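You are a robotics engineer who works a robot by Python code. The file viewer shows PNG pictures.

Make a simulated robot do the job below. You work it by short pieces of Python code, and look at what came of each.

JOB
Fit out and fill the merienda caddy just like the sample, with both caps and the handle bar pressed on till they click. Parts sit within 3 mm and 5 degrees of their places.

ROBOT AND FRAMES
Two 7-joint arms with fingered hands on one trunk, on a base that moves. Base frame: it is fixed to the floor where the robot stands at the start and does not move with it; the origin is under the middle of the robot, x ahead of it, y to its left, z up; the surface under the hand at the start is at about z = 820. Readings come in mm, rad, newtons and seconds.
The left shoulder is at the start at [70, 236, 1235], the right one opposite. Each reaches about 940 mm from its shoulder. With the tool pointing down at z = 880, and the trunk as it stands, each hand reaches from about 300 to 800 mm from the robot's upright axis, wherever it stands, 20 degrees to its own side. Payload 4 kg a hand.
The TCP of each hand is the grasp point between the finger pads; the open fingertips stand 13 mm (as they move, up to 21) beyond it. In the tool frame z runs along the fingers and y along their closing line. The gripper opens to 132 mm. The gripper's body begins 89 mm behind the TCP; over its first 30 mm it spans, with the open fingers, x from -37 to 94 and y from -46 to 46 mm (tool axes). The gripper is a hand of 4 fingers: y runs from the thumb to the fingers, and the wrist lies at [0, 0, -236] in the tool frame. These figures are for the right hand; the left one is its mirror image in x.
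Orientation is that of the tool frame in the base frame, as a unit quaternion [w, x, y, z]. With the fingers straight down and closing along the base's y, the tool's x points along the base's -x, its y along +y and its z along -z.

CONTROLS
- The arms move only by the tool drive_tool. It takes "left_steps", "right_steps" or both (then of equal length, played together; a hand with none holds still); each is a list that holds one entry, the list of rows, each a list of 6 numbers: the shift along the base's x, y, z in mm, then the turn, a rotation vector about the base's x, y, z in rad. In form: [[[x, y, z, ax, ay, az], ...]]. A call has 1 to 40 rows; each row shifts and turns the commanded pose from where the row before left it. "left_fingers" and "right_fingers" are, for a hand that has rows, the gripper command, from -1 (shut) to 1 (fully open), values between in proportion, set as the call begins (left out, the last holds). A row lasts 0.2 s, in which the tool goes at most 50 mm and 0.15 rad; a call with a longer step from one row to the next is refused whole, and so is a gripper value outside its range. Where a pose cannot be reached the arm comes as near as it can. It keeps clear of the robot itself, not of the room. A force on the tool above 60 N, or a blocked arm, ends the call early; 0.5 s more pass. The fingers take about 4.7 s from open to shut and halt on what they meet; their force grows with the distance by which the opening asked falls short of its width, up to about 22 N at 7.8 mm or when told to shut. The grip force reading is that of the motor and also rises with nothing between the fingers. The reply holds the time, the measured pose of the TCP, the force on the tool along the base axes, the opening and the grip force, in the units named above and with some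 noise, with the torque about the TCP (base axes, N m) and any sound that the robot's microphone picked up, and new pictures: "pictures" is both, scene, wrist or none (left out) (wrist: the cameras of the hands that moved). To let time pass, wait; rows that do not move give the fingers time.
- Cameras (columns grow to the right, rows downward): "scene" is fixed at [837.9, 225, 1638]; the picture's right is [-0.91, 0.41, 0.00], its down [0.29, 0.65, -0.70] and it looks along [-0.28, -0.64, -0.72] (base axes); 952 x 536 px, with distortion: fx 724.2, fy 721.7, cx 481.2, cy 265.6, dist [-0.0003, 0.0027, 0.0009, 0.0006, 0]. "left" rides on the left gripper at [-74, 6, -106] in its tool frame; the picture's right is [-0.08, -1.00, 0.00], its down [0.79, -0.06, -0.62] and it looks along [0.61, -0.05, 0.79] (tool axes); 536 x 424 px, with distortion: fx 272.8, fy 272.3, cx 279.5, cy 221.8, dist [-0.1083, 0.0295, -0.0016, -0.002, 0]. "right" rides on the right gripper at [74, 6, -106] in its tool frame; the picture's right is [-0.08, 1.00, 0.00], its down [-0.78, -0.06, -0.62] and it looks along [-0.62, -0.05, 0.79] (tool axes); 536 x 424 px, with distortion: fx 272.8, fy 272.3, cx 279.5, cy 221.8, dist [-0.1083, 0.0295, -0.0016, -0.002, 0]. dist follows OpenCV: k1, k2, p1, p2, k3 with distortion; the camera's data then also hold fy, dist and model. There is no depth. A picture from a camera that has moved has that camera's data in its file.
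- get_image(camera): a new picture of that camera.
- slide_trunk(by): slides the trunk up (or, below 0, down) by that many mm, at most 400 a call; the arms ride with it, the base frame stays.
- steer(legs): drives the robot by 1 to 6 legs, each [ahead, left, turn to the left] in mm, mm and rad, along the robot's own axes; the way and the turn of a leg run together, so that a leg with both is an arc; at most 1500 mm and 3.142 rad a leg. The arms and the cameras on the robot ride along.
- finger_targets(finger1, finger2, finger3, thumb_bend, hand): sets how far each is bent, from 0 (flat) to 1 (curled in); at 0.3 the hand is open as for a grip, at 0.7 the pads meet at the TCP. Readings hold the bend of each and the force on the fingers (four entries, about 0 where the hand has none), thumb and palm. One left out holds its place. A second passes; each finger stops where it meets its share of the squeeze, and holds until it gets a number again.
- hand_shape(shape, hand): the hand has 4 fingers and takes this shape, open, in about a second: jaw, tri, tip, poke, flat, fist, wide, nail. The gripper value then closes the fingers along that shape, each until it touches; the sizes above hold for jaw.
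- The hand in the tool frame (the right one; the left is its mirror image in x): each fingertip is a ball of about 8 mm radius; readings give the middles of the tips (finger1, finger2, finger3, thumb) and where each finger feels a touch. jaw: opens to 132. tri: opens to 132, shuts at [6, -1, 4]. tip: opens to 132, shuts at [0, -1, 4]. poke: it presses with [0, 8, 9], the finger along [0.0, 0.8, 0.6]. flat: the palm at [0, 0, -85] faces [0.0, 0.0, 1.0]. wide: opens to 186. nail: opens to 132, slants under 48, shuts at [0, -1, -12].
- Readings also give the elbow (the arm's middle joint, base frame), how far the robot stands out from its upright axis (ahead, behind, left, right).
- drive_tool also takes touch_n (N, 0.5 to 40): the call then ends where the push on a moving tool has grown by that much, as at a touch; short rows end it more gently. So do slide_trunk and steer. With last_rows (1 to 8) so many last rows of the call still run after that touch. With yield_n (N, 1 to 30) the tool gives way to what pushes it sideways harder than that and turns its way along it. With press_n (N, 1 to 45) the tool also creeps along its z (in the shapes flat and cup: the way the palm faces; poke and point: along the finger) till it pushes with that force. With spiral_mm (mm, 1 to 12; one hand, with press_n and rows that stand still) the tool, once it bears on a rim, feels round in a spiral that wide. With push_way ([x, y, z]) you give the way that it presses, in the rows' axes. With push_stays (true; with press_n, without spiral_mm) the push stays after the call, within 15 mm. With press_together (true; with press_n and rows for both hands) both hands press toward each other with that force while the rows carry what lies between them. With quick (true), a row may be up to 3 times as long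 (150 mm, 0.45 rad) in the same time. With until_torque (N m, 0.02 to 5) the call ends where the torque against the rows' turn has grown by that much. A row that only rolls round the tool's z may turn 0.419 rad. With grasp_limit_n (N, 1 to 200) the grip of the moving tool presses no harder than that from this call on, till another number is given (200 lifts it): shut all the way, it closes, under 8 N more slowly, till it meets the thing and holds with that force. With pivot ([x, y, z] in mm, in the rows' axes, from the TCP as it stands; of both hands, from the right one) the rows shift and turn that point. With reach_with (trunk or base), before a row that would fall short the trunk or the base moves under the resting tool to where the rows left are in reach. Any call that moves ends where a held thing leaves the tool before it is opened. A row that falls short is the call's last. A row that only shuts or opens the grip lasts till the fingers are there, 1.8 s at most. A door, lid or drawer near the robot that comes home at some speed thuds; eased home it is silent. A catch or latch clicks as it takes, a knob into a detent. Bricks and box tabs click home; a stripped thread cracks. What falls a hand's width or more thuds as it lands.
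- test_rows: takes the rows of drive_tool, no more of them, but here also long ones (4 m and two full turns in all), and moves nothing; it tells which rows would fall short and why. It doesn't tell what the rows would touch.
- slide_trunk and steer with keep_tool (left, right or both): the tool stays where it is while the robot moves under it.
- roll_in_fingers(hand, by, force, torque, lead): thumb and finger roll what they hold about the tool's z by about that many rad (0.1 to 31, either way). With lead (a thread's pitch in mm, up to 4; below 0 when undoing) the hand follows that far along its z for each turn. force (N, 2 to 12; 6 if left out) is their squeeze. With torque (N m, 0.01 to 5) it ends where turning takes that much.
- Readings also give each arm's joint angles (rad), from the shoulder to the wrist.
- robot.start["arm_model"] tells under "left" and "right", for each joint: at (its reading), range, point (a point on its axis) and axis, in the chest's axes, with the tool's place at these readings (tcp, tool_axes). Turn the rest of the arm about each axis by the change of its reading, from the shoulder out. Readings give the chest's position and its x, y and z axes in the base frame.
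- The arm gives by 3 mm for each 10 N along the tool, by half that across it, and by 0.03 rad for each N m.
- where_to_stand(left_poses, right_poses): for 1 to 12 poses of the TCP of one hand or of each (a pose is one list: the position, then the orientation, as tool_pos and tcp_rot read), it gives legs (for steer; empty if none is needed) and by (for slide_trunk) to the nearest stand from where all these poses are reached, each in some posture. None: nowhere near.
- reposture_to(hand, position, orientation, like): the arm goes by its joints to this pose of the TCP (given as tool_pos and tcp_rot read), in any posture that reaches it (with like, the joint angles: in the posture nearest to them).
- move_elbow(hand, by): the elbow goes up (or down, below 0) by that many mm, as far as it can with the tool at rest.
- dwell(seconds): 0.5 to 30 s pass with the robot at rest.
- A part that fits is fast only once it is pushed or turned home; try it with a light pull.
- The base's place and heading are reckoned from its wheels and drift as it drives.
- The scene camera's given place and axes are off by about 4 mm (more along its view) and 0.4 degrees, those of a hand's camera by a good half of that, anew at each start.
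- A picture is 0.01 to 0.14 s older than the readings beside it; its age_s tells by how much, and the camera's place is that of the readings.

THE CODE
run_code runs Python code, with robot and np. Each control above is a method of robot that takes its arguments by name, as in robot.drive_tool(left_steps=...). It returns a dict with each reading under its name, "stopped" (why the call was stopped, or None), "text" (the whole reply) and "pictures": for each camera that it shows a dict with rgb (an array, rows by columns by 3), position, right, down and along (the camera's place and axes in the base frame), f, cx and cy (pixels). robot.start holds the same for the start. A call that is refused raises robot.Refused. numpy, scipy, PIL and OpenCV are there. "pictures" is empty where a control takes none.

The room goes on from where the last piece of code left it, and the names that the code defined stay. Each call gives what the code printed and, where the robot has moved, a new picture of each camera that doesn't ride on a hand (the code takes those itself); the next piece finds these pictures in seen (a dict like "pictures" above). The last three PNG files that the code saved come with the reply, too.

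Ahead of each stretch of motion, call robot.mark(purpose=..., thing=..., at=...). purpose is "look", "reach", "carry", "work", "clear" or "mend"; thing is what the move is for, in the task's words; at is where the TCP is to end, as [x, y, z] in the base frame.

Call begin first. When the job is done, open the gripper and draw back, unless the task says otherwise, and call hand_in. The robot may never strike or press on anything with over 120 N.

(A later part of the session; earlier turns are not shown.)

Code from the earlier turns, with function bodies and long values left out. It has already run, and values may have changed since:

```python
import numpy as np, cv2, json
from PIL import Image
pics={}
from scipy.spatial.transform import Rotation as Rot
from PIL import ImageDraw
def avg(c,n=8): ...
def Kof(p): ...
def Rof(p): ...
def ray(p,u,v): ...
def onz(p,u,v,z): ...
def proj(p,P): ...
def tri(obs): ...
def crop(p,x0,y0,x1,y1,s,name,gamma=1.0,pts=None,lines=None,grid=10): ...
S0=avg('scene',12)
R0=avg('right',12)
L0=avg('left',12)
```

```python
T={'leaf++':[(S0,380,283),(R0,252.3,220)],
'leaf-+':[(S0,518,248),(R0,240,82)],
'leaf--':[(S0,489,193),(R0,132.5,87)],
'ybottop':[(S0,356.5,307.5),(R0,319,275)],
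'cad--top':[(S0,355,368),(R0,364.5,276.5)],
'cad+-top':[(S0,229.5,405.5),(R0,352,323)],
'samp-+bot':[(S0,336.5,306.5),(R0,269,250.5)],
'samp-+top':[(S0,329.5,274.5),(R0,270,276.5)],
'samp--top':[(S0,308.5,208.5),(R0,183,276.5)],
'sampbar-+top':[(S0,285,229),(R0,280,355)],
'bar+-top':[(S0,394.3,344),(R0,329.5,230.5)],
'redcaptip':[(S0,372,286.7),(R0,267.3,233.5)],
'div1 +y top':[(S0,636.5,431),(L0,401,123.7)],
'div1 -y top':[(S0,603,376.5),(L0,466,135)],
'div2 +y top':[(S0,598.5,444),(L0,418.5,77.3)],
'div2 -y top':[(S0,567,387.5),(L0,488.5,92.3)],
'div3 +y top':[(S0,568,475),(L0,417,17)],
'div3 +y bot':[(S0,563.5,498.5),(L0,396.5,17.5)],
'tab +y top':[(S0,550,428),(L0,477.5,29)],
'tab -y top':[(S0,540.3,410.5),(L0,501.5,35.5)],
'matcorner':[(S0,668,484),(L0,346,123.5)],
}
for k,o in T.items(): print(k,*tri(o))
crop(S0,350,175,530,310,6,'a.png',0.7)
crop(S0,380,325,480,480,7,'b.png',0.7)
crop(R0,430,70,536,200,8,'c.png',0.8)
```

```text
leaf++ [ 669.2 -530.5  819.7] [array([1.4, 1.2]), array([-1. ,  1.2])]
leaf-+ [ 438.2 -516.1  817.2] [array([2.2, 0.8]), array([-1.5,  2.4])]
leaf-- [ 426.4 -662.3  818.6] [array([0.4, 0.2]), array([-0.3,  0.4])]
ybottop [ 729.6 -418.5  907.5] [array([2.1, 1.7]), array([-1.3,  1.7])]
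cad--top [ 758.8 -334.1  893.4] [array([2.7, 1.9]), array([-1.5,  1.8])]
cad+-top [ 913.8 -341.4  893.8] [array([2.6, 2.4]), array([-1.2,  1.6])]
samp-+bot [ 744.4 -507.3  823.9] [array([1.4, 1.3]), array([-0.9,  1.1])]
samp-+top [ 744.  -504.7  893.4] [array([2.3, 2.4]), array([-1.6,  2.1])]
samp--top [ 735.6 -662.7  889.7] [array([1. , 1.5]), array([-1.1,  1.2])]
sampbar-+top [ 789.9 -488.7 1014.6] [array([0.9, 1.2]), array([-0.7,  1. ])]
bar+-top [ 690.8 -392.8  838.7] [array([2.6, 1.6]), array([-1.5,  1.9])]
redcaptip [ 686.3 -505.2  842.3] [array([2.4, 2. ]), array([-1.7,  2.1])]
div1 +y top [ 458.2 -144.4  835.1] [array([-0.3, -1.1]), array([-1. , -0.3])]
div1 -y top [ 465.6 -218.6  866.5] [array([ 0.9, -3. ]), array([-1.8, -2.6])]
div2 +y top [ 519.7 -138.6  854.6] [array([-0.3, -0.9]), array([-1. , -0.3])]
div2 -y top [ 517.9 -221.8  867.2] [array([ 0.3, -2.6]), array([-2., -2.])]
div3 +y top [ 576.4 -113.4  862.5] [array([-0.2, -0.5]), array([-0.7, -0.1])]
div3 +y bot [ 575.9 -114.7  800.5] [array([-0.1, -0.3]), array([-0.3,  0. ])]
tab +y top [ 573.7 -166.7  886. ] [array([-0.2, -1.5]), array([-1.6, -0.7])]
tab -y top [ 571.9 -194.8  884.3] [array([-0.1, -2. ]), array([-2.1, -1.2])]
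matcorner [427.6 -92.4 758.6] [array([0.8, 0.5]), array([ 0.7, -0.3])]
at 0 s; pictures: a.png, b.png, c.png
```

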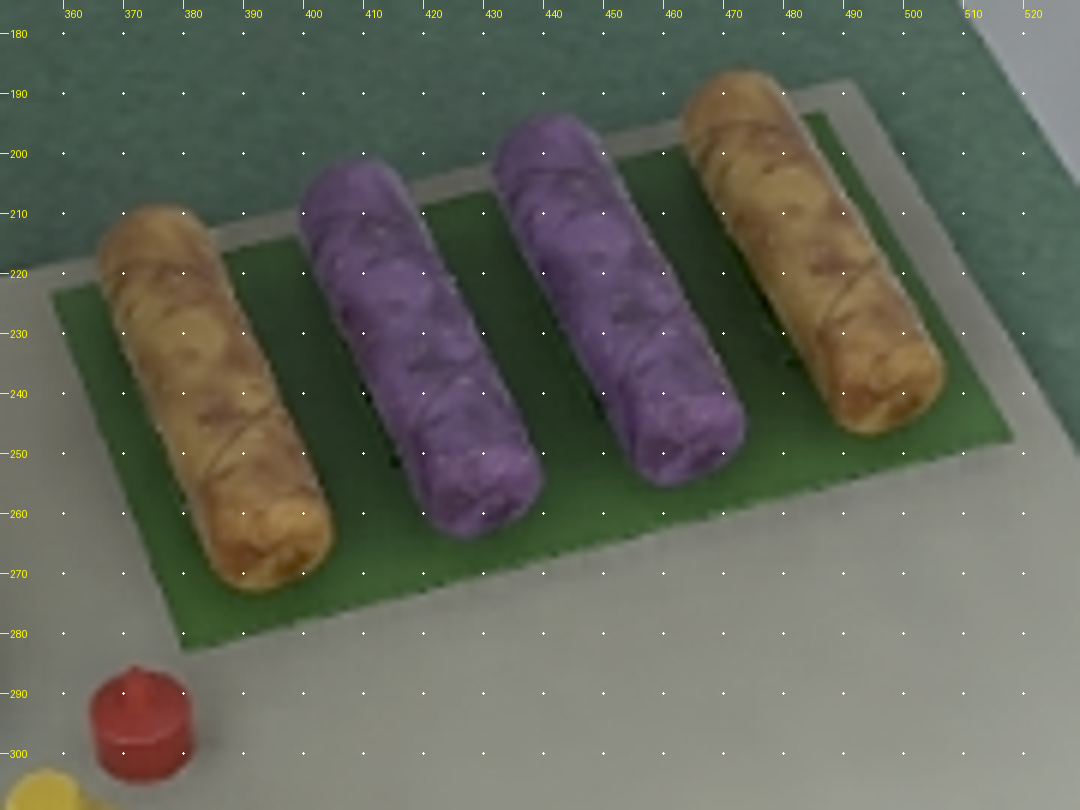

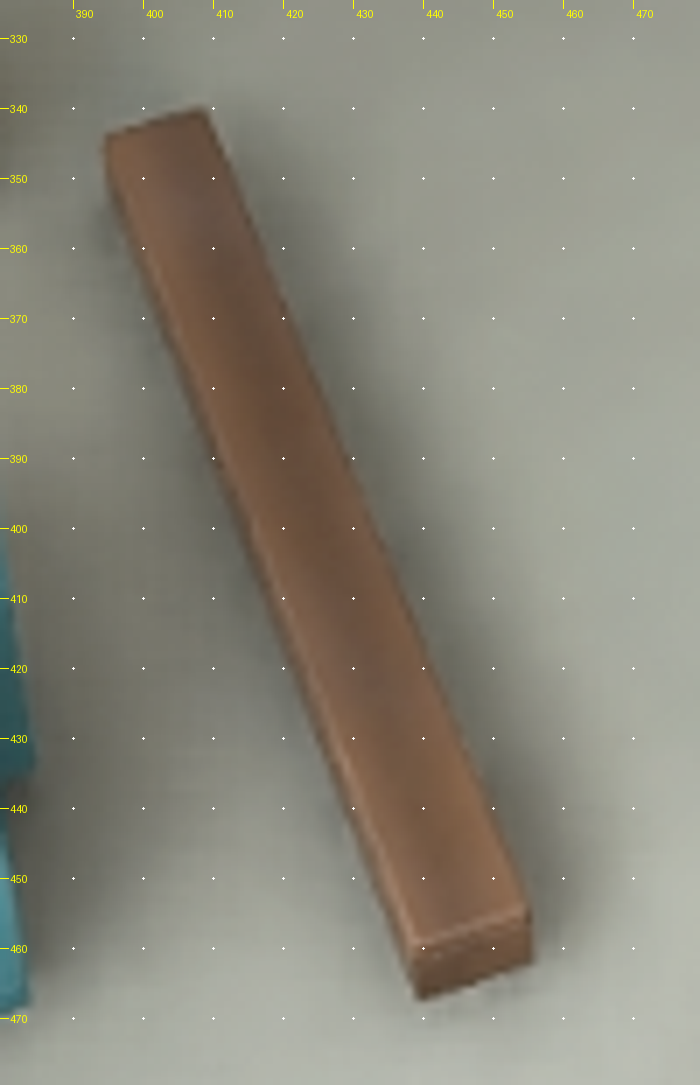

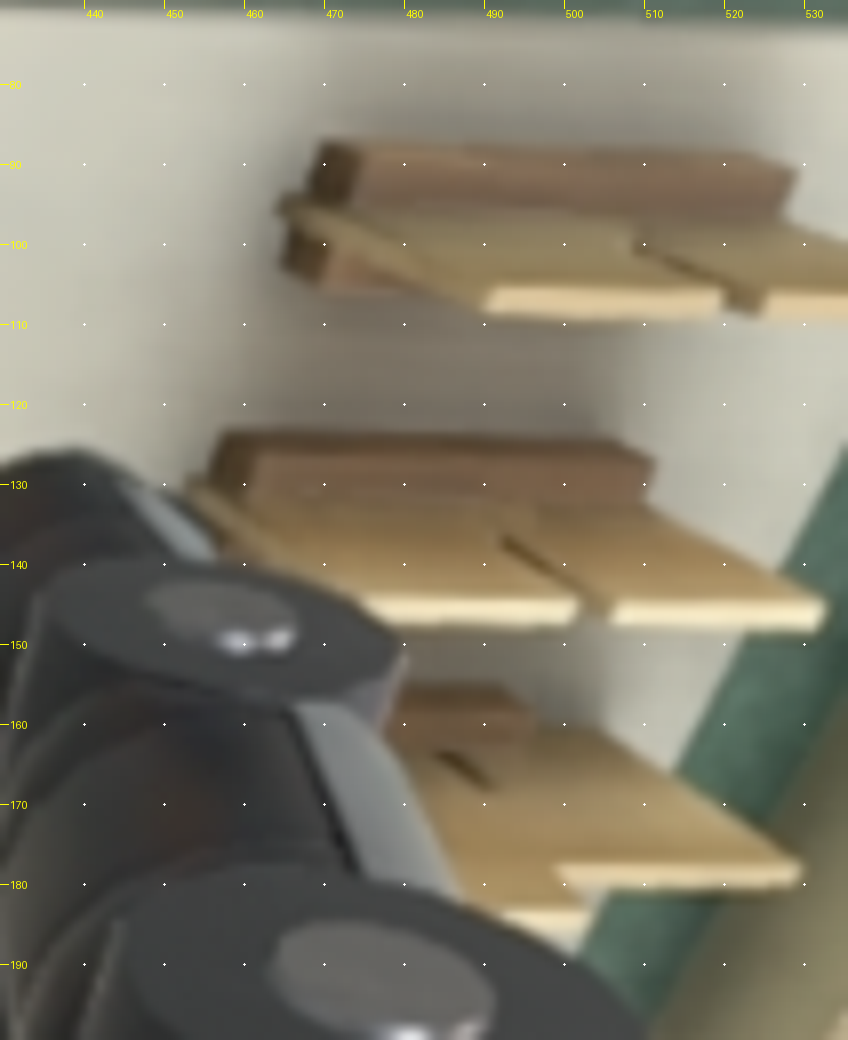

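```python
for n,(u,v) in {'tab--':(482,133),'tab+-':(160,202),'tab-edge':(740,535),'tab+edge':(191,535),'mat+-':(185,260),'mat-+':(668,484),'mat--':(492,188),
 'cadbot++':(257,511),'cadbot-+':(384,467.5),'rbot':(518,484),'ycap':(324,370),'rcap':(373.5,298),'bar++':(439.3,467.3),'bar-+':(456,462),'post+':(239,482),'post-':(384.5,434.5),'sampbot++':(262.5,326.3)}.items(): print(n,onz(S0,u,v,821))
for n,(u,v) in {'c--':(355,368),'c+-':(229.5,405.5),'c++':(242.5,482),'c-+':(378.5,438),'i--':(350,376),'i+-':(239.5,409.5),'i++':(250.5,472),'i-+':(365,435.5)}.items(): print(n,onz(S0,u,v,893))
print('stool',tri([(S0,639,354),(L0,417,188)]))
for uv in [(347,169),(417,188),(380,246),(318,234)]: print('stool',onz(L0,*uv,0),onz(L0,*uv,250))
for uv in [(210,150),(215,195),(343,160),(333,203),(246,200),(302,203)]: print('base',onz(L0,*uv,200))
for uv in [(0,114),(200,137),(400,167),(530,186)]: print('edge',onz(L0,*uv,820))
for uv in [(660,492),(535,533),(708,533)]: print('basin',onz(S0,*uv,880),onz(S0,*uv,920))
for uv in [(320,119),(345,100),(370,3),(100,93)]: print('basin L',onz(L0,*uv,880),onz(L0,*uv,920))
def quat(R):
    q=Rot.from_matrix(R).as_quat(); return [q[3],q[0],q[1],q[2]]
def Rq(q): return Rot.from_quat([q[1],q[2],q[3],q[0]]).as_matrix()
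Rdown=np.diag([-1.,1,-1])
def Rz(d): return Rot.from_euler('z',d,degrees=True).as_matrix()
def Rx(d): return Rot.from_euler('x',d,degrees=True).as_matrix()
def Ry(d): return Rot.from_euler('y',d,degrees=True).as_matrix()
for yaw in (90,-90):
    P=[[460,-185,865]+quat(Rz(yaw)@Rdown),[862,-285,870]+quat(Rz(yaw)@Rdown),[925,-290,1030]+quat(Rdown),[460,-595,840]+quat(Rz(yaw)@Rdown)]
    print(robot.where_to_stand(right_poses=P)['text'])
```

```text
tab-- [ 365.9 -829.4  821. ]
tab+- [ 956.7 -870.5  821. ]
tab-edge [417.7  16.4 821. ]
tab+edge [ 997.  -241.8  821. ]
mat+- [ 937.9 -707.   821. ]
mat-+ [457.2 -70.9 821. ]
mat-- [ 417.4 -670.9  821. ]
cadbot++ [ 921.2 -239.8  821. ]
cadbot-+ [ 765.7 -232.5  821. ]
rbot [ 623.9 -145.   821. ]
ycap [ 793.7 -407.3  821. ]
rcap [ 689.5 -507.1  821. ]
bar++ [ 703.  -204.8  821. ]
bar-+ [ 681.3 -203.1  821. ]
post+ [ 933.5 -286.   821. ]
post- [ 750.1 -276.5  821. ]
sampbot++ [ 854.6 -520.2  821. ]
c-- [ 761.  -338.7  893. ]
c+- [ 916.2 -346.8  893. ]
c++ [ 921.5 -239.4  893. ]
c-+ [ 765.7 -230.8  893. ]
i-- [ 770.4 -329.3  893. ]
i+- [ 906.2 -336.2  893. ]
i++ [ 910.9 -248.   893. ]
i-+ [ 779.1 -240.4  893. ]
stool (array([ -65.4, -715.6,   39.2]), [array([ 2.2, -2.2]), array([-0.1, -1.7])])
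stool [ -23.5 -349.2   -0. ] [  98.4 -270.7  250. ]
stool [ -96.4 -745.1    0. ] [  40.8 -583.9  250. ]
stool [-516.3 -673.1    0. ] [-291.4 -526.9  250. ]
stool [-449.2 -275.7    0. ] [-238.3 -212.6  250. ]
base [112.4 263.  200. ]
base [-95.2 256.2 200. ]
base [ 111.8 -261.5  200. ]
base [ -96.  -261.8  200. ]
base [-110.9  121.6  200. ]
base [-107.2 -124.6  200. ]
edge [429.2 418.6 820. ]
edge [410.  128.7 820. ]
edge [ 387.8 -174.2  820. ]
edge [ 376.9 -420.6  820. ]
basin [498.4 -45.  880. ] [516.3 -30.7 920. ]
basin [647.7 -59.8 880. ] [657.7 -44.7 920. ]
basin [478.   15.7 880. ] [497.   26.8 920. ]
basin L [466.3 -27.6 880. ] [478.1 -20.7 920. ]
basin L [490. -52. 880.] [498.9 -42.1 920. ]
basin L [581.2 -57.8 880. ] [578.5 -47.2 920. ]
basin L [479.8 222.4 880. ] [489.9 197.6 920. ]
legs: [[75.0, 0.0, 0.0], [0.0, 0.0, 1.047]]
by: 100.0
legs: [[75.0, 0.0, 0.0], [0.0, 0.0, 1.047]]
by: 100.0
at 0 s; pictures: scene
```

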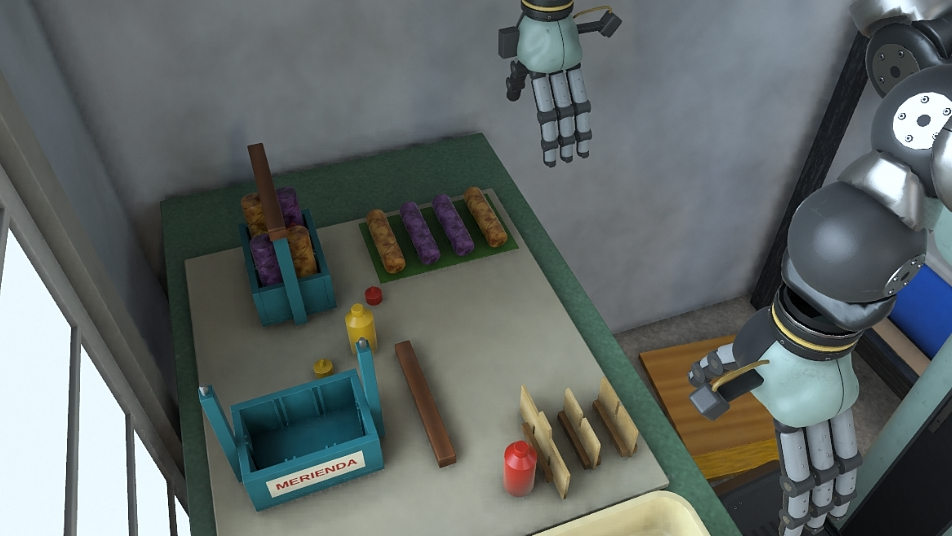

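```python
AM=robot.start['arm_model']
def fk(hand,q):
    m=AM[hand]; R=np.eye(3); t=np.zeros(3); pts=[];axs=[]
    for i in range(7):
        a=np.array(m['axis'][i]);a=a/np.linalg.norm(a); p=np.array(m['point'][i])
        pts.append(R@p+t); axs.append(R@a)
        th=q[i]-m['at'][i]; K=np.array([[0,-a[2],a[1]],[a[2],0,-a[0]],[-a[1],a[0],0]])
        Ri=np.eye(3)+np.sin(th)*K+(1-np.cos(th))*K@K
        t=R@(p-Ri@p)+t; R=R@Ri
    return R@np.array(m['tcp'])+t, R@np.array(m['tool_axes']).T, np.array(pts), np.array(axs)
p,R,pts,axs=fk('right',np.zeros(7)); print(p,R,pts,axs,sep='\n')
for P in ([[862,-285,870]],[[925,-290,1030]],[[900,-236,900]],[[1000,-236,900]],[[1080,-236,900]]):
    print(P,robot.where_to_stand(right_poses=[x+quat(Rdown) for x in P])['text'].replace('\n',' '))
for x in (800,850,900,950,1000):
    print(x,robot.where_to_stand(right_poses=[[x,-236,900]+quat(Rdown)],left_poses=[[x,236,1000]+quat(Rdown)])['text'].replace('\n',' '))
crop(S0,600,280,952,536,4,'a.png',0.5,grid=20)
crop(S0,480,0,640,180,6,'b.png',0.7)
```

```text
[  69.  -235.1 -941.6]
[[ 0.  1.  0.]
 [ 1. -0. -0.]
 [-0.  0. -1.]]
[[  66.1 -160.5    0.7]
 [  66.1 -233.7    0.8]
 [  66.4 -233.8 -103.4]
 [  98.6 -234.2 -346.5]
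 [  68.1 -234.6 -626.8]
 [  68.4 -234.7 -705.3]
 [  68.5 -234.8 -760.3]]
[[ 0. -1.  0.]
 [-1.  0. -0.]
 [ 0. -0. -1.]
 [-0. -1.  0.]
 [-1.  0. -0.]
 [-0. -1.  0.]
 [ 0. -0. -1.]]
[[862, -285, 870]] legs: [[75.0, 0.0, 0.0], [0.0, 0.0, 1.047]] by: -100.0
[[925, -290, 1030]] legs: [[75.0, 0.0, 0.0], [0.0, 0.0, 1.047]] by: 0.0
[[900, -236, 900]] legs: [[75.0, 0.0, 0.0], [0.0, 0.0, 1.047]] by: -100.0
[[1000, -236, 900]] legs: None by: None
[[1080, -236, 900]] legs: None by: None
800 legs: None by: None
850 legs: None by: None
900 legs: None by: None
950 legs: None by: None
1000 legs: None by: None
at 0 s; pictures: scene, a.png, b.png
```

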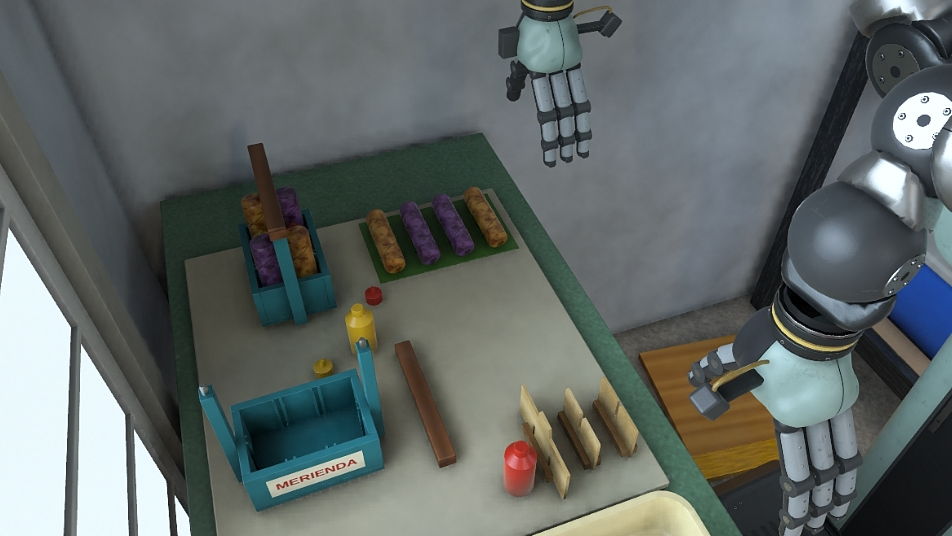

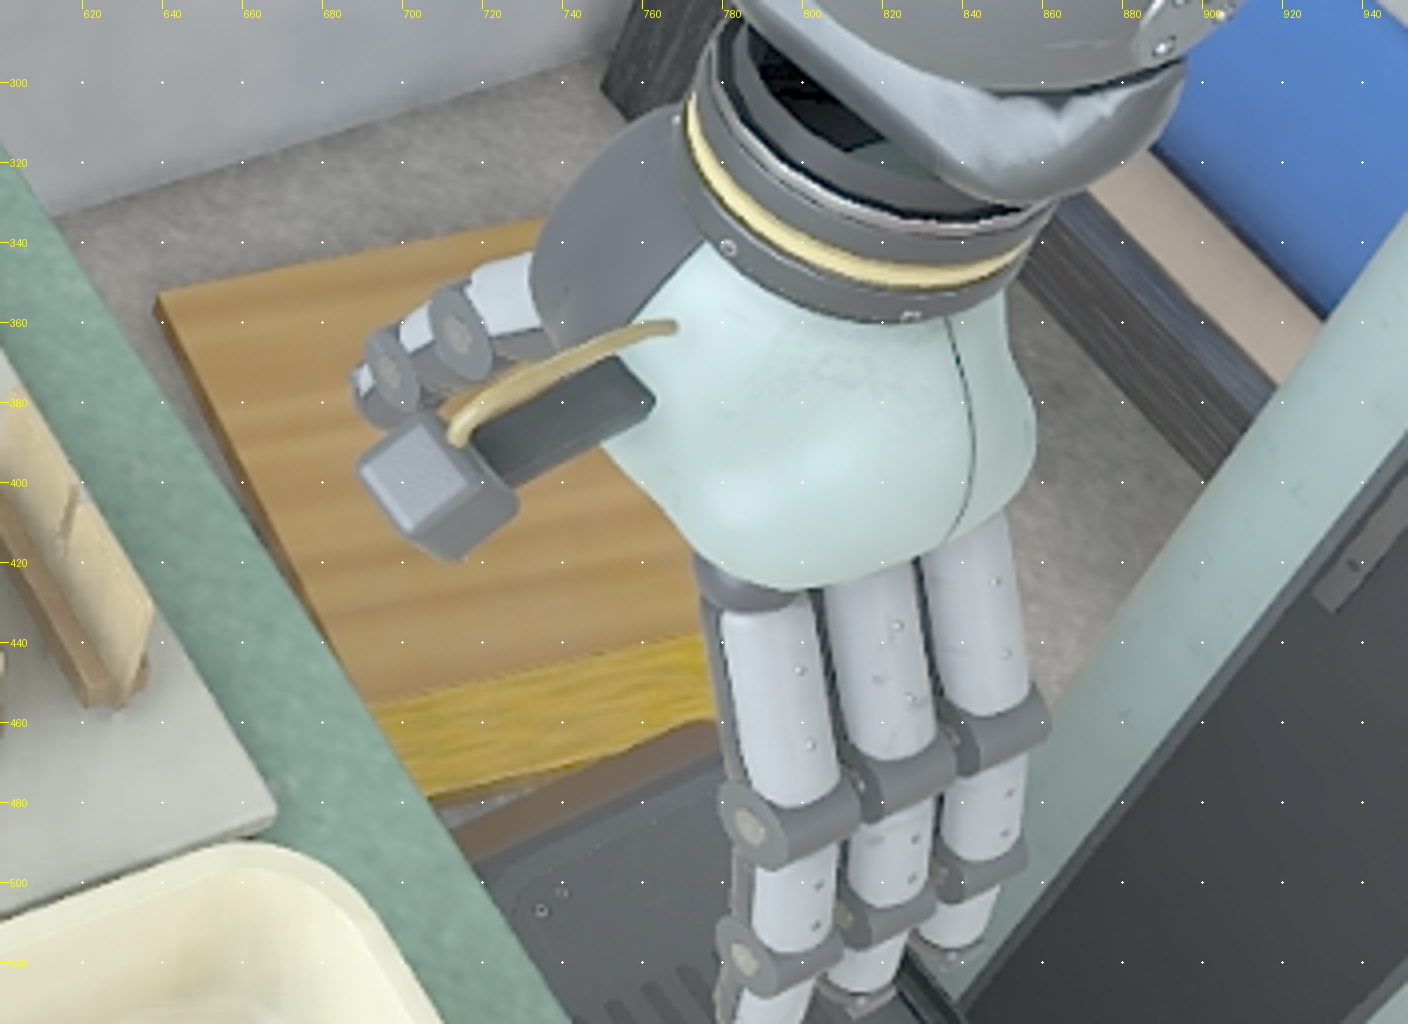

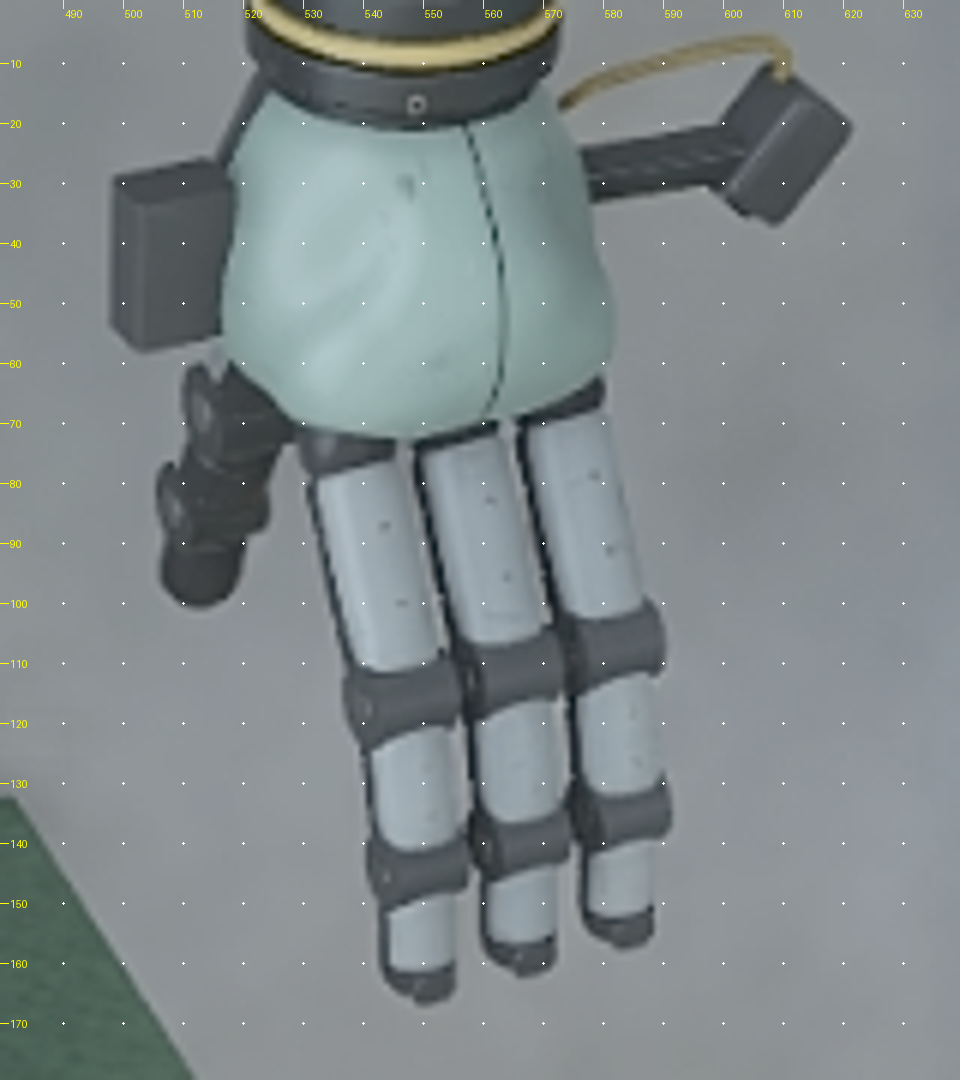

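```python
from scipy.optimize import least_squares, minimize
RNG=np.array(AM['right']['range'])
def ik(P,Rt,chest,head,q0,w=0.02):
    Rc=Rz(head); Pl=Rc.T@(np.array(P,float)-chest); Rl=Rc.T@Rt
    mid=RNG.mean(1); half=(RNG[:,1]-RNG[:,0])/2
    def f(q):
        p,R,_,_=fk('right',q)
        return np.r_[(p-Pl)/10,Rot.from_matrix(R@Rl.T).as_rotvec()*20,w*5*((q-mid)/half)**3,w*(q-q0)]
    s=least_squares(f,np.clip(q0,RNG[:,0]+1e-3,RNG[:,1]-1e-3),bounds=(RNG[:,0],RNG[:,1]),max_nfev=60)
    e=f(s.x); return s.x,np.linalg.norm(e[:3])*10,np.degrees(np.linalg.norm(e[3:6])/20),np.min(np.minimum(s.x-RNG[:,0],RNG[:,1]-s.x))
def D(yaw): return Rz(yaw)@Rdown
q0=np.array(robot.start['right_joint angles'])
keys=[('d1',[478,-178,866],D(86.5)),('d1p',[865,-290,873],D(87)),('d2',[527,-181,866],D(86.5)),('d3p',[841,-289,890],D(-3)),('ycap',[793,-407,840],D(87)),('roll',[460,-560,850],Rx(-20)@D(-93)),('roll',[640,-630,850],Rx(20)@D(87)),('peg',[929,-293,1028],D(-3))]
np.set_printoptions(precision=2,suppress=True,linewidth=170)
for st in [(85,-30,35),(85,-30,45),(85,-30,55),(85,0,45)]:
  for cz in (1235,):
    print(st,cz); q=q0
    for n,P,R in keys:
        q,e,er,m=ik(P,R,np.array([st[0]+4,st[1]+3,cz]),st[2],q); print('  ',n,q,round(e,1),round(er,1),round(m,2))
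```

```text
(85, -30, 35) 1235
   d1 [-0.56  1.5   0.29  2.51 -1.47 -0.17  0.  ] 15.6 4.7 0.0
   d1p [-0.99  2.21  0.06  1.17 -0.67  0.67 -0.61] 0.0 0.0 0.16
   d2 [-0.82  1.51  0.59  2.48 -1.47 -0.2  -0.04] 0.0 0.0 0.0
   d3p [-0.85  2.13  0.08  1.29 -0.82  0.56  0.89] 0.0 0.0 0.3
   ycap [-0.66  1.95 -0.24  1.31 -0.71  0.51 -0.84] 0.0 0.0 0.49
   roll [ 0.13  2.24 -1.64  2.16 -0.27 -0.22  2.2 ] 0.0 0.0 0.33
   roll [ 0.37  1.77 -1.9   0.87  0.33  1.17 -0.68] 0.0 0.0 0.67
   peg [-0.93  2.44 -0.25  0.86 -0.45  1.16  1.1 ] 0.0 0.0 0.13
(85, -30, 45) 1235
   d1 [ 1.75  1.98 -2.03  2.51 -1.47 -0.15 -0.19] 23.8 7.3 0.0
   d1p [ 1.59  1.47 -1.8   1.02 -1.4   0.11 -1.17] 0.0 0.0 0.07
   d2 [ 1.69  1.95 -1.93  2.51 -1.47 -0.2  -0.17] 4.2 1.2 0.0
   d3p [ 1.48  1.56 -1.59  1.18 -1.47  0.04  0.46] 0.0 0.0 0.0
   ycap [ 0.37  1.82 -1.12  1.3  -0.91  0.41 -1.04] 0.0 0.0 0.56
   roll [-1.15  2.21 -0.89  2.27 -0.25 -0.62 -3.  ] 33.1 27.2 0.0
   roll [ 1.21  1.9  -2.51  0.72 -0.35  1.26 -1.29] 0.0 0.0 0.05
   peg [-0.71  2.24 -0.36  0.91 -0.75  1.07  0.81] 0.0 0.0 0.33
(85, -30, 55) 1235
   d1 [ 1.67  2.39 -1.94  2.51 -1.47 -0.14 -0.43] 25.8 7.9 0.0
   d1p [ 0.48  1.8  -1.08  1.19 -1.09  0.4  -1.01] 0.0 0.0 0.38
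   d2 [ 1.64  2.31 -1.87  2.51 -1.47 -0.19 -0.35] 7.2 2.2 0.0
   d3p [ 0.44  1.92 -1.12  1.37 -0.98  0.44  0.68] 0.0 0.0 0.49
   ycap [ 0.14  1.99 -1.51  1.38 -0.24  0.6  -0.67] 0.0 0.0 0.58
   roll [ 0.19  2.1  -2.39  2.01  0.32 -0.14  2.23] 0.0 0.0 0.17
   roll [ 2.38  2.14 -0.62  0.34  0.3  -1.82  1.84] 0.0 0.0 0.19
   peg [ 1.54  1.17 -0.31  0.03  1.47 -1.94  3.  ] 6.4 5.8 0.0
(85, 0, 45) 1235
   d1 [ 1.69  2.14 -1.96  2.51 -1.47 -0.16 -0.35] 20.8 6.3 0.0
   d1p [ 1.54  1.49 -1.75  0.95 -1.41  0.12 -1.26] 0.0 0.0 0.06
   d2 [ 1.66  2.08 -1.89  2.51 -1.47 -0.21 -0.29] 1.5 0.4 0.0
   d3p [ 0.42  1.6  -0.59  1.14 -1.43  0.1   0.4 ] 0.0 0.0 0.04
   ycap [ 0.09  1.87 -1.06  1.27 -0.69  0.54 -0.96] 0.0 0.0 0.7
   roll [ 0.08  2.17 -2.04  2.02  0.12 -0.12  2.19] 0.0 0.0 0.4
   roll [ 2.68  2.06 -0.86  0.4  -0.06 -1.84  2.18] 0.0 0.0 0.17
   peg [ 1.59  0.97 -0.15  0.03  1.47 -1.74  3.  ] 9.2 7.3 0.0
at 0 s; pictures: none, as the robot has not moved
```

```python
np.set_printoptions(precision=1,suppress=True,linewidth=170)
def ang(p,a,b): return np.arccos(np.clip(ray(p,*a)@ray(p,*b),-1,1))
for n,a,b in [('o1',(200,98.2),(200,125)),('p2',(200,139.5),(200,163.5)),('p3',(200,174.5),(200,196.5)),('o4',(200,204),(200,223.5))]:
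    c=onz(R0,(a[0]+b[0])/2,(a[1]+b[1])/2,838); print(n,c,ang(R0,a,b)*np.linalg.norm(c-R0['position']))
for uv in [(234.5,110),(139,113.5),(238.5,150),(151,152.5),(242,184.5),(161,186),(245.5,213),(170,213.5)]: print(onz(R0,*uv,838))
for uv in [(395,264),(429.5,255),(463.5,247),(497,239)]: print('S',onz(S0,*uv,838))
print('sample roll top',tri([(S0,296.5,232.5),(R0,250.5,319)]),tri([(S0,261,241),(R0,252,332.5)]),tri([(S0,284.5,192.5),(R0,195.5,318)]))
print('sample red tip',tri([(S0,292,222),(R0,224,309)]))
for n,a,b,z in [('ybody',(345,320),(373,316),885),('yneck',(350.5,308),(362.7,307),907),('rbody',(503.7,455),(536.5,455),885),('rneck',(513.7,446),(528.3,446),907),('rcap',(364.3,293),(381.5,292),835),('ycap',(312.7,367),(332.5,365),835)]:
    c=onz(S0,(a[0]+b[0])/2,(a[1]+b[1])/2,z); print(n,c,ang(S0,a,b)*np.linalg.norm(c-S0['position']))
def height(p,base,u,v):
    zs=np.arange(820,1050,.25); uv=proj(p,[[base[0],base[1],z] for z in zs]); d=np.hypot(uv[:,0]-u,uv[:,1]-v); return zs[d.argmin()],d.min()
print('post+',height(S0,[933.5,-286],199.5,399),'post-',height(S0,[750.1,-276.5],370,349))
print('cad',height(S0,[921.2,-239.8],242.5,482),height(S0,[765.7,-232.5],378.5,438))
print('bar',height(S0,[703,-204.8],438.5,459.5))
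for n,b,t in [('d3',(563.5,498.5),(568,475)),('d2',(593,469.5),(598.5,444)),('d1',(629,457),(636.5,431))]:
    B=onz(S0,*b,821); h=height(S0,B,*t); print(n,B,h)
for uv in [(568,475),(522,384),(598.5,444),(567,387.5),(636.5,431),(603,376.5)]: print(onz(S0,*uv,872))
for uv in [(550,428),(540.3,410.5)]: print(onz(S0,*uv,891))
```

```text
o1 [ 463.8 -570.3  838. ] 34.597858536983416
p2 [ 520.5 -584.2  838. ] 34.58292599672724
p3 [ 577.2 -598.5  838. ] 34.85528900029254
o4 [ 632.1 -612.7  838. ] 33.490111028946856
[ 466.  -523.4  838. ]
[ 457.4 -655.2  838. ]
[ 523.3 -527.3  838. ]
[ 515.  -658.2  838. ]
[ 581.  -531.4  838. ]
[ 572.5 -662.3  838. ]
[ 636.8 -534.4  838. ]
[ 627.4 -665.1  838. ]
S [ 640.1 -545.9  838. ]
S [ 584.2 -542.6  838. ]
S [ 528.5 -537.5  838. ]
S [ 472.2 -532.6  838. ]
sample roll top (array([ 772.6, -537.8,  958.9]), [array([1.3, 1.7]), array([-1.1,  1.4])]) (array([ 820.6, -542.5,  957.1]), [array([1.4, 1.9]), array([-1.1,  1.5])]) (array([ 767.8, -632.4,  956.5]), [array([0.9, 1.6]), array([-1.1,  1.2])])
sample red tip (array([ 771.2, -586.2,  937.8]), [array([1.1, 1.6]), array([-1.1,  1.3])])
ybody [ 730.5 -423.   885. ] 37.81031794891472
yneck [ 731. -423.  907.] 16.10377259629413
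rbody [ 622.4 -147.7  885. ] 37.86882375620348
rneck [ 622.8 -146.6  907. ] 16.52492178406484
rcap [ 689.4 -505.5  835. ] 25.48434066820634
ycap [ 794.4 -403.8  835. ] 26.474095884419462
post+ (np.float64(999.0), np.float64(1.419168851124429)) post- (np.float64(999.5), np.float64(0.9020170876208494))
cad (np.float64(892.5), np.float64(0.36925254541638364)) (np.float64(890.25), np.float64(0.22191786696552368))
bar (np.float64(840.25), np.float64(0.18230440613559903))
d3 [ 582.3 -106.   821. ] (np.float64(878.5), np.float64(0.407388271458393))
d2 [ 530.7 -124.8  821. ] (np.float64(881.5), np.float64(0.18454651706165878))
d1 [ 480.8 -121.4  821. ] (np.float64(882.0), np.float64(0.023019653746735532))
[ 579.7 -108.6  872. ]
[ 571.9 -243.7  872. ]
[ 527.  -129.3  872. ]
[ 522.2 -215.7  872. ]
[ 476.1 -126.   872. ]
[ 471.7 -211.8  872. ]
[ 576.2 -162.3  891. ]
[ 575.5 -188.5  891. ]
at 0 s; pictures: none, as the robot has not moved
```

```python
np.set_printoptions(precision=2,suppress=True,linewidth=170)
seeds=[q0,np.array([0.3,1.8,-1.1,1.3,-.9,.4,-1]),np.array([-.8,1.5,.6,2.3,-1.2,-.2,0]),np.array([0.,1.0,0.,1.8,0,-.5,0]),np.array([-.8,2.3,0,1.5,-.6,.6,1.5])]
def best(P,R,chest,head):
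    o=[ik(P,R,chest,head,s) for s in seeds]
    return max(o,key=lambda t:t[3]-t[1]-t[2])
def side(psi,el):
    z=-np.array([np.cos(np.radians(psi))*np.cos(np.radians(el)),np.sin(np.radians(psi))*np.cos(np.radians(el)),np.sin(np.radians(el))])
    x=np.array([0,0,1.])-z*z[2]; x/=np.linalg.norm(x); return np.c_[x,np.cross(z,x),z]
keys=[('d1',[477,-168,880],D(86.5)),('d1up',[477,-168,920],D(86.5)),('d2up',[527,-170,920],D(86.5)),('d1p',[865,-290,885],D(87)),('d1pup',[865,-290,1000],D(87)),('bar',[841,-289,1050],D(-3)),('peg',[929,-293,1028],D(-3)),
('rA',[888,-314,935],side(-142,20)),('rB',[793,-310,935],side(-115,25)),('rC',[890,-267,935],side(130,20)),('rD',[795,-263,935],side(100,20))]
for st in [(80,-20,25),(80,-20,35),(80,-20,45)]:
  for cz in (1235,1335):
    print(st,cz,[ (n,round(b[1]+b[2]),round(float(b[3]),2)) for n,P,R in keys for b in [best(P,R,np.array([st[0]+4,st[1]+3,cz]),st[2])]])
```

```text
(80, -20, 25) 1235 [('d1', 5, 0.0), ('d1up', 14, 0.0), ('d2up', 0, 0.07), ('d1p', 0, 0.16), ('d1pup', 0, 0.06), ('bar', 0, 0.08), ('peg', 8, 0.0), ('rA', 0, 0.61), ('rB', 0, 0.56), ('rC', 0, 0.27), ('rD', 0, 0.0)]
(80, -20, 25) 1335 [('d1', 0, 0.17), ('d1up', 0, 0.08), ('d2up', 0, 0.2), ('d1p', 0, 0.27), ('d1pup', 0, 0.16), ('bar', 0, 0.17), ('peg', 0, 0.33), ('rA', 0, 0.68), ('rB', 0, 0.65), ('rC', 0, 0.45), ('rD', 0, 0.06)]
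(80, -20, 35) 1235 [('d1', 22, 0.0), ('d1up', 31, 0.0), ('d2up', 4, 0.0), ('d1p', 0, 0.19), ('d1pup', 0, 0.29), ('bar', 0, 0.27), ('peg', 0, 0.14), ('rA', 0, 0.54), ('rB', 0, 0.36), ('rC', 0, 0.32), ('rD', 32, 0.0)]
(80, -20, 35) 1335 [('d1', 0, 0.09), ('d1up', 1, 0.0), ('d2up', 0, 0.13), ('d1p', 0, 0.26), ('d1pup', 0, 0.23), ('bar', 0, 0.39), ('peg', 0, 0.01), ('rA', 0, 0.65), ('rB', 0, 0.54), ('rC', 0, 0.39), ('rD', 40, 0.0)]
(80, -20, 45) 1235 [('d1', 33, 0.0), ('d1up', 42, 0.0), ('d2up', 16, 0.0), ('d1p', 0, 0.55), ('d1pup', 0, 0.41), ('bar', 0, 0.34), ('peg', 0, 0.33), ('rA', 0, 0.46), ('rB', 0, 0.17), ('rC', 0, 0.37), ('rD', 17, 0.0)]
(80, -20, 45) 1335 [('d1', 0, 0.03), ('d1up', 12, 0.0), ('d2up', 0, 0.06), ('d1p', 0, 0.29), ('d1pup', 0, 0.59), ('bar', 0, 0.51), ('peg', 0, 0.24), ('rA', 0, 0.56), ('rB', 0, 0.34), ('rC', 0, 0.41), ('rD', 47, 0.0)]
at 0 s; pictures: none, as the robot has not moved
```

```python
from scipy.spatial.transform import Slerp
def rows_long(P0,R0_,wps):
    out=[];P=np.array(P0,float);R=R0_
    for Pn,Rn in wps:
        out.append(list(np.array(Pn,float)-P)+list(Rot.from_matrix(Rn@R.T).as_rotvec())); P=np.array(Pn,float);R=Rn
    return [[float(x) for x in r] for r in out]
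def emu(st,dz,wps):
    Rc=Rz(st[2]); w=[(Rc.T@(np.array(P,float)-[st[0],st[1],dz]),Rc.T@R) for P,R in wps]
    return robot.test_rows(right_steps=[rows_long(robot.start['right_tool_pos'],Rq(robot.start['right_tcp_rot']),w)])['text']
W=[([527,-170,950],D(86.5)),([527,-170,880],D(86.5)),([560,-180,980],D(86.5)),([865,-290,1060],D(87)),([865,-290,885],D(87)),([865,-290,1040],D(87)),([477,-168,930],D(86.5)),([477,-168,880],D(86.5)),([841,-289,1050],D(-3)),([929,-293,1028],D(-3))]
for st,dz in [((75,-20,28),100),((75,-20,28),130),((75,-20,35),100),((75,-20,22),100)]:
    print(st,dz,emu(st,dz,W))
print(robot.where_to_stand(right_poses=[list(P)+quat(R) for P,R in W])['text'])
```

```text
(75, -20, 28) 100 right hand would fall short: row 5, 6, 10 (row 5: joint 1 at its end (1 is at the shoulder); short by 75.0 mm and 0.0 rad; another posture of the arm reaches the last pose; with reach_with the robot looks for a place from which the rows are in reach)
right fingertips at the last pose, as now bent (base frame): [[643.0, -565.0, 924.0], [663.0, -577.0, 924.0], [683.0, -589.0, 924.0], [586.0, -704.0, 925.0]]
(75, -20, 28) 130 right hand would fall short: row 5, 6, 10 (row 5: joint 1 at its end (1 is at the shoulder); short by 103.0 mm and 0.0 rad; another posture of the arm reaches the last pose; with reach_with the robot looks for a place from which the rows are in reach)
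right fingertips at the last pose, as now bent (base frame): [[643.0, -565.0, 894.0], [663.0, -577.0, 894.0], [683.0, -589.0, 894.0], [586.0, -704.0, 895.0]]
(75, -20, 35) 100 right hand would fall short: row 5, 7 (row 5: joint 1 at its end (1 is at the shoulder); short by 33.0 mm and 0.0 rad; another posture of the arm reaches the last pose; with reach_with the robot looks for a place from which the rows are in reach)
right fingertips at the last pose, as now bent (base frame): [[569.0, -639.0, 924.0], [587.0, -653.0, 924.0], [605.0, -668.0, 924.0], [496.0, -771.0, 925.0]]
(75, -20, 22) 100 right hand would fall short: row 5, 6, 10 (row 5: joint 1, 2 at its end (1 is at the shoulder); short by 130.0 mm and 0.0 rad; another posture of the arm reaches the last pose; with reach_with the robot looks for a place from which the rows are in reach)
right fingertips at the last pose, as now bent (base frame): [[699.0, -494.0, 924.0], [720.0, -504.0, 924.0], [741.0, -514.0, 924.0], [657.0, -639.0, 925.0]]
legs: None
by: None
at 0 s; pictures: scene
```

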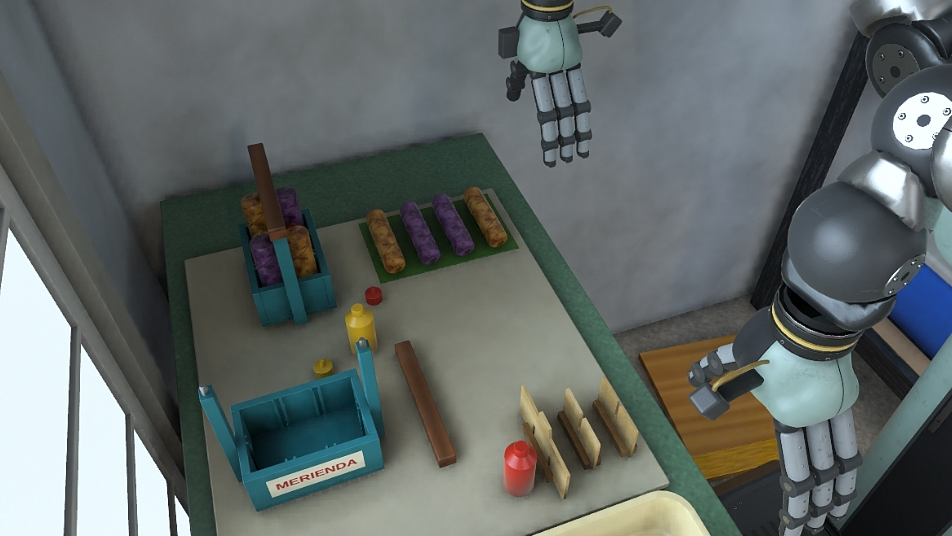

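```python
import time
W=[([477,-168,930],D(86.5)),([477,-168,882],D(86.5)),([527,-170,960],D(86.5)),([600,-180,1000],D(86.5)),([865,-220,1000],D(87)),([865,-290,885],D(87)),([865,-290,1040],D(87)),([527,-170,930],D(86.5)),([527,-170,882],D(86.5)),([841,-289,900],D(-3)),([794,-404,835],D(87)),([841,-289,1050],D(-3)),([920,-293,1028],D(-3))]
t=time.time()
for st in [(75,-20,40),(75,0,48),(75,0,55),(75,0,62),(75,30,55)]:
  for dz in (0,60,120):
    print(st,dz,emu(st,dz,W).split('\n')[0][:170])
print(time.time()-t)
```

```text
(75, -20, 40) 0 right hand would fall short: row 1, 2, 3, 8 (row 1: joint 4 at its end (1 is at the shoulder); short by 100.0 mm and 0.262 rad; another posture of the arm reaches the las
(75, -20, 40) 60 right hand would fall short: row 1, 2, 3, 12, 13 (row 1: joint 4, 5 at its end (1 is at the shoulder); short by 98.0 mm and 0.227 rad; another posture of the arm reaches 
(75, -20, 40) 120 right hand would fall short: row 1, 8 (row 1: joint 4 at its end (1 is at the shoulder); short by 71.0 mm and 0.157 rad; another posture of the arm reaches the last pose;
(75, 0, 48) 0 right hand would fall short: row 1, 2, 3, 4, 8, 9 (row 1: joint 4 at its end (1 is at the shoulder); short by 141.0 mm and 0.262 rad; another posture of the arm reaches t
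(75, 0, 48) 60 right hand would fall short: row 1, 2, 3, 8 (row 1: joint 4 at its end (1 is at the shoulder); short by 147.0 mm and 0.244 rad; another posture of the arm reaches the las
(75, 0, 48) 120 right hand would fall short: row 1, 7, 8, 9, 10 (row 1: joint 4 at its end (1 is at the shoulder); short by 141.0 mm and 0.227 rad; another posture of the arm reaches the
(75, 0, 55) 0 right hand would fall short: row 1, 2, 3, 4, 8, 9 (row 1: joint 4 at its end (1 is at the shoulder); short by 178.0 mm and 0.244 rad; another posture of the arm reaches t
(75, 0, 55) 60 right hand would fall short: row 1, 2, 3, 4, 8 (row 1: joint 4, 5 at its end (1 is at the shoulder); short by 186.0 mm and 0.244 rad; another posture of the arm reaches t
(75, 0, 55) 120 right hand would fall short: row 1, 2, 3, 13 (row 1: joint 4 at its end (1 is at the shoulder); short by 192.0 mm and 0.244 rad; another posture of the arm reaches the la
(75, 0, 62) 0 right hand would fall short: row 1, 2, 3, 4, 8, 9 (row 1: joint 4, 5 at its end (1 is at the shoulder); short by 221.0 mm and 0.209 rad; another posture of the arm reache
(75, 0, 62) 60 right hand would fall short: row 1, 2, 3, 4 (row 1: joint 4, 5 at its end (1 is at the shoulder); short by 232.0 mm and 0.209 rad; another posture of the arm reaches the 
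(75, 0, 62) 120 right hand would fall short: row 1, 2, 3, 4 (row 1: joint 4 at its end (1 is at the shoulder); short by 245.0 mm and 0.209 rad; another posture of the arm reaches the las
(75, 30, 55) 0 right hand would fall short: row 1, 2, 3, 4, 8 (row 1: joint 4 at its end (1 is at the shoulder); short by 187.0 mm and 0.244 rad; another posture of the arm reaches the 
(75, 30, 55) 60 right hand would fall short: row 1, 2, 3 (row 1: joint 4, 5 at its end (1 is at the shoulder); short by 196.0 mm and 0.244 rad; another posture of the arm reaches the las
(75, 30, 55) 120 right hand would fall short: row 1, 2, 3 (row 1: joint 4 at its end (1 is at the shoulder); short by 200.0 mm and 0.244 rad; another posture of the arm reaches the last p
15.189939975738525
at 0 s; pictures: scene
```

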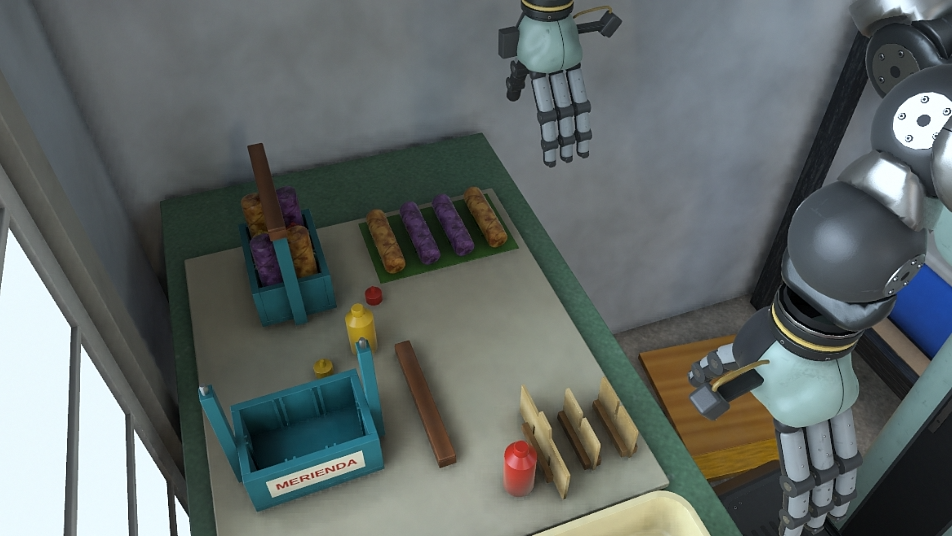

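```python
from scipy.interpolate import PchipInterpolator
np.set_printoptions(precision=1,suppress=True,linewidth=170)
ST=dict(robot.start)
def upd(r):
    global ST
    if 'right_tool_pos' in r: ST=r
    return r
def cur(): return np.array(ST['right_tool_pos'],float),Rq(ST['right_tcp_rot'])
def show(r=None):
    r=r or ST
    print('t',r['clock'],'stop:',r['stopped'],'| P',r['right_tool_pos'],'q',r['right_tcp_rot'],'F',r['right_wrist_force'],'T',r['right_torque'],'w',r['right_gripper_width'],'g',r['right_grasp_force'])
    print('   tips',r['right_fingertips'],'ff',r['right_finger forces'],'q',r['right_joint angles'],'chest',r['chest position'])
    ex={k:v for k,v in r.items() if k not in robot.start and not k.startswith('left')}
    if ex: print('   extra',ex)
def mkrows(wps,v=40,w=0.12,n=None,start=None):
    P,R=start or cur()
    Ps=[P]+[np.array(a,float) for a,_ in wps]; Rs=[R]
    for _,b in wps: Rs.append(Rs[-1] if b is None else b)
    d=[max(np.linalg.norm(Ps[i+1]-Ps[i])/v,Rot.from_matrix(Rs[i+1]@Rs[i].T).magnitude()/w,1e-3) for i in range(len(wps))]
    s=np.r_[0,np.cumsum(d)]
    fp=PchipInterpolator(s,np.array(Ps)); fr=Slerp(s,Rot.from_matrix(np.array(Rs)))
    N=max(n or 0,int(np.ceil(s[-1]))+2)
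    while True:
        k=np.arange(N)+.5; ve=np.minimum(1,np.minimum(k,N-k)/2.5); u=np.r_[0,np.cumsum(ve)]; u=np.clip(u/u[-1]*s[-1],0,s[-1])
        PP=fp(u); RR=fr(u)
        rows=np.c_[np.diff(PP,axis=0),(RR[1:]*RR[:-1].inv()).as_rotvec()]
        if np.linalg.norm(rows[:,:3],axis=1).max()<49 and np.linalg.norm(rows[:,3:],axis=1).max()<.147: break
        N+=1
    return rows.tolist()
def gv(wd): return float(np.clip(wd/66-1,-1,1))
def go(wps,v=40,w=0.12,n=None,width=None,test=True,**kw):
    rows=mkrows(wps,v,w,n)
    assert len(rows)<=40,len(rows)
    if test:
        t=robot.test_rows(right_steps=[rows])['text']
        if 'fall short' in t: print('NOT MOVED:',t); raise RuntimeError('short')
    if width is not None: kw['right_fingers']=gv(width)
    r=upd(robot.drive_tool(right_steps=[rows],**kw)); show(r); return r
def grip(width,n=1,**kw):
    r=upd(robot.drive_tool(right_steps=[[[0]*6]*n],right_fingers=gv(width),**kw)); show(r); return r
PIC={}
def snap(name,n=6):
    p=avg('right',n); s=avg('scene',n); p['st']=ST; s['st']=ST; PIC[name]=(p,s); return p,s
def avg(c,n=8):
    ps=[robot.get_image(camera=c)['pictures'][c] for i in range(n)]
    p=dict(ps[-1]); p['rgb']=np.clip(np.mean([q['rgb'].astype(float) for q in ps],0)+.5,0,255).astype(np.uint8)
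    for k in ('position','right','down','along'): p[k]=np.mean([q[k] for q in ps],0)
    return p
def full(p,name,s=2,gamma=.8,**kw): crop(p,0,0,p['rgb'].shape[1],p['rgb'].shape[0],s,name,gamma,grid=50,**kw)
print(robot.get_image(camera='right').keys())
robot.mark(purpose='reach',thing='first short divider',at=[477,-166,874])
go([([470,-230,985],D(80)),([477,-168,925],D(86.5))],width=28,n=17)
p,s=snap('d1pre'); full(p,'a.png')
```

```text
dict_keys(['stopped', 'text', 'taken', 'pictures'])
t 4.5 stop: None | P [474.8, -166.9, 926.7] q [0.0, -0.684, 0.73, 0.003] F [0.1, 0.8, 0.1] T [-0.04, 0.02, -0.02] w 28.5 g 0.1
   tips [[23.4, 21.8, 5.7], [-0.3, 22.6, 4.9], [-23.0, 22.3, 5.6], [0.0, -23.2, 4.0]] ff [0.0, 0.0, 0.0, 0.0, 0.0, 0.0] q [-1.141, 2.559, 1.025, 2.012, -1.148, 0.199, -0.131] chest [3.0, -1.1, 1236.0]
   extra {"right joints allow a turn about the tool's z of": [3.142, -2.793]}
at 4 s; pictures: scene, a.png
```

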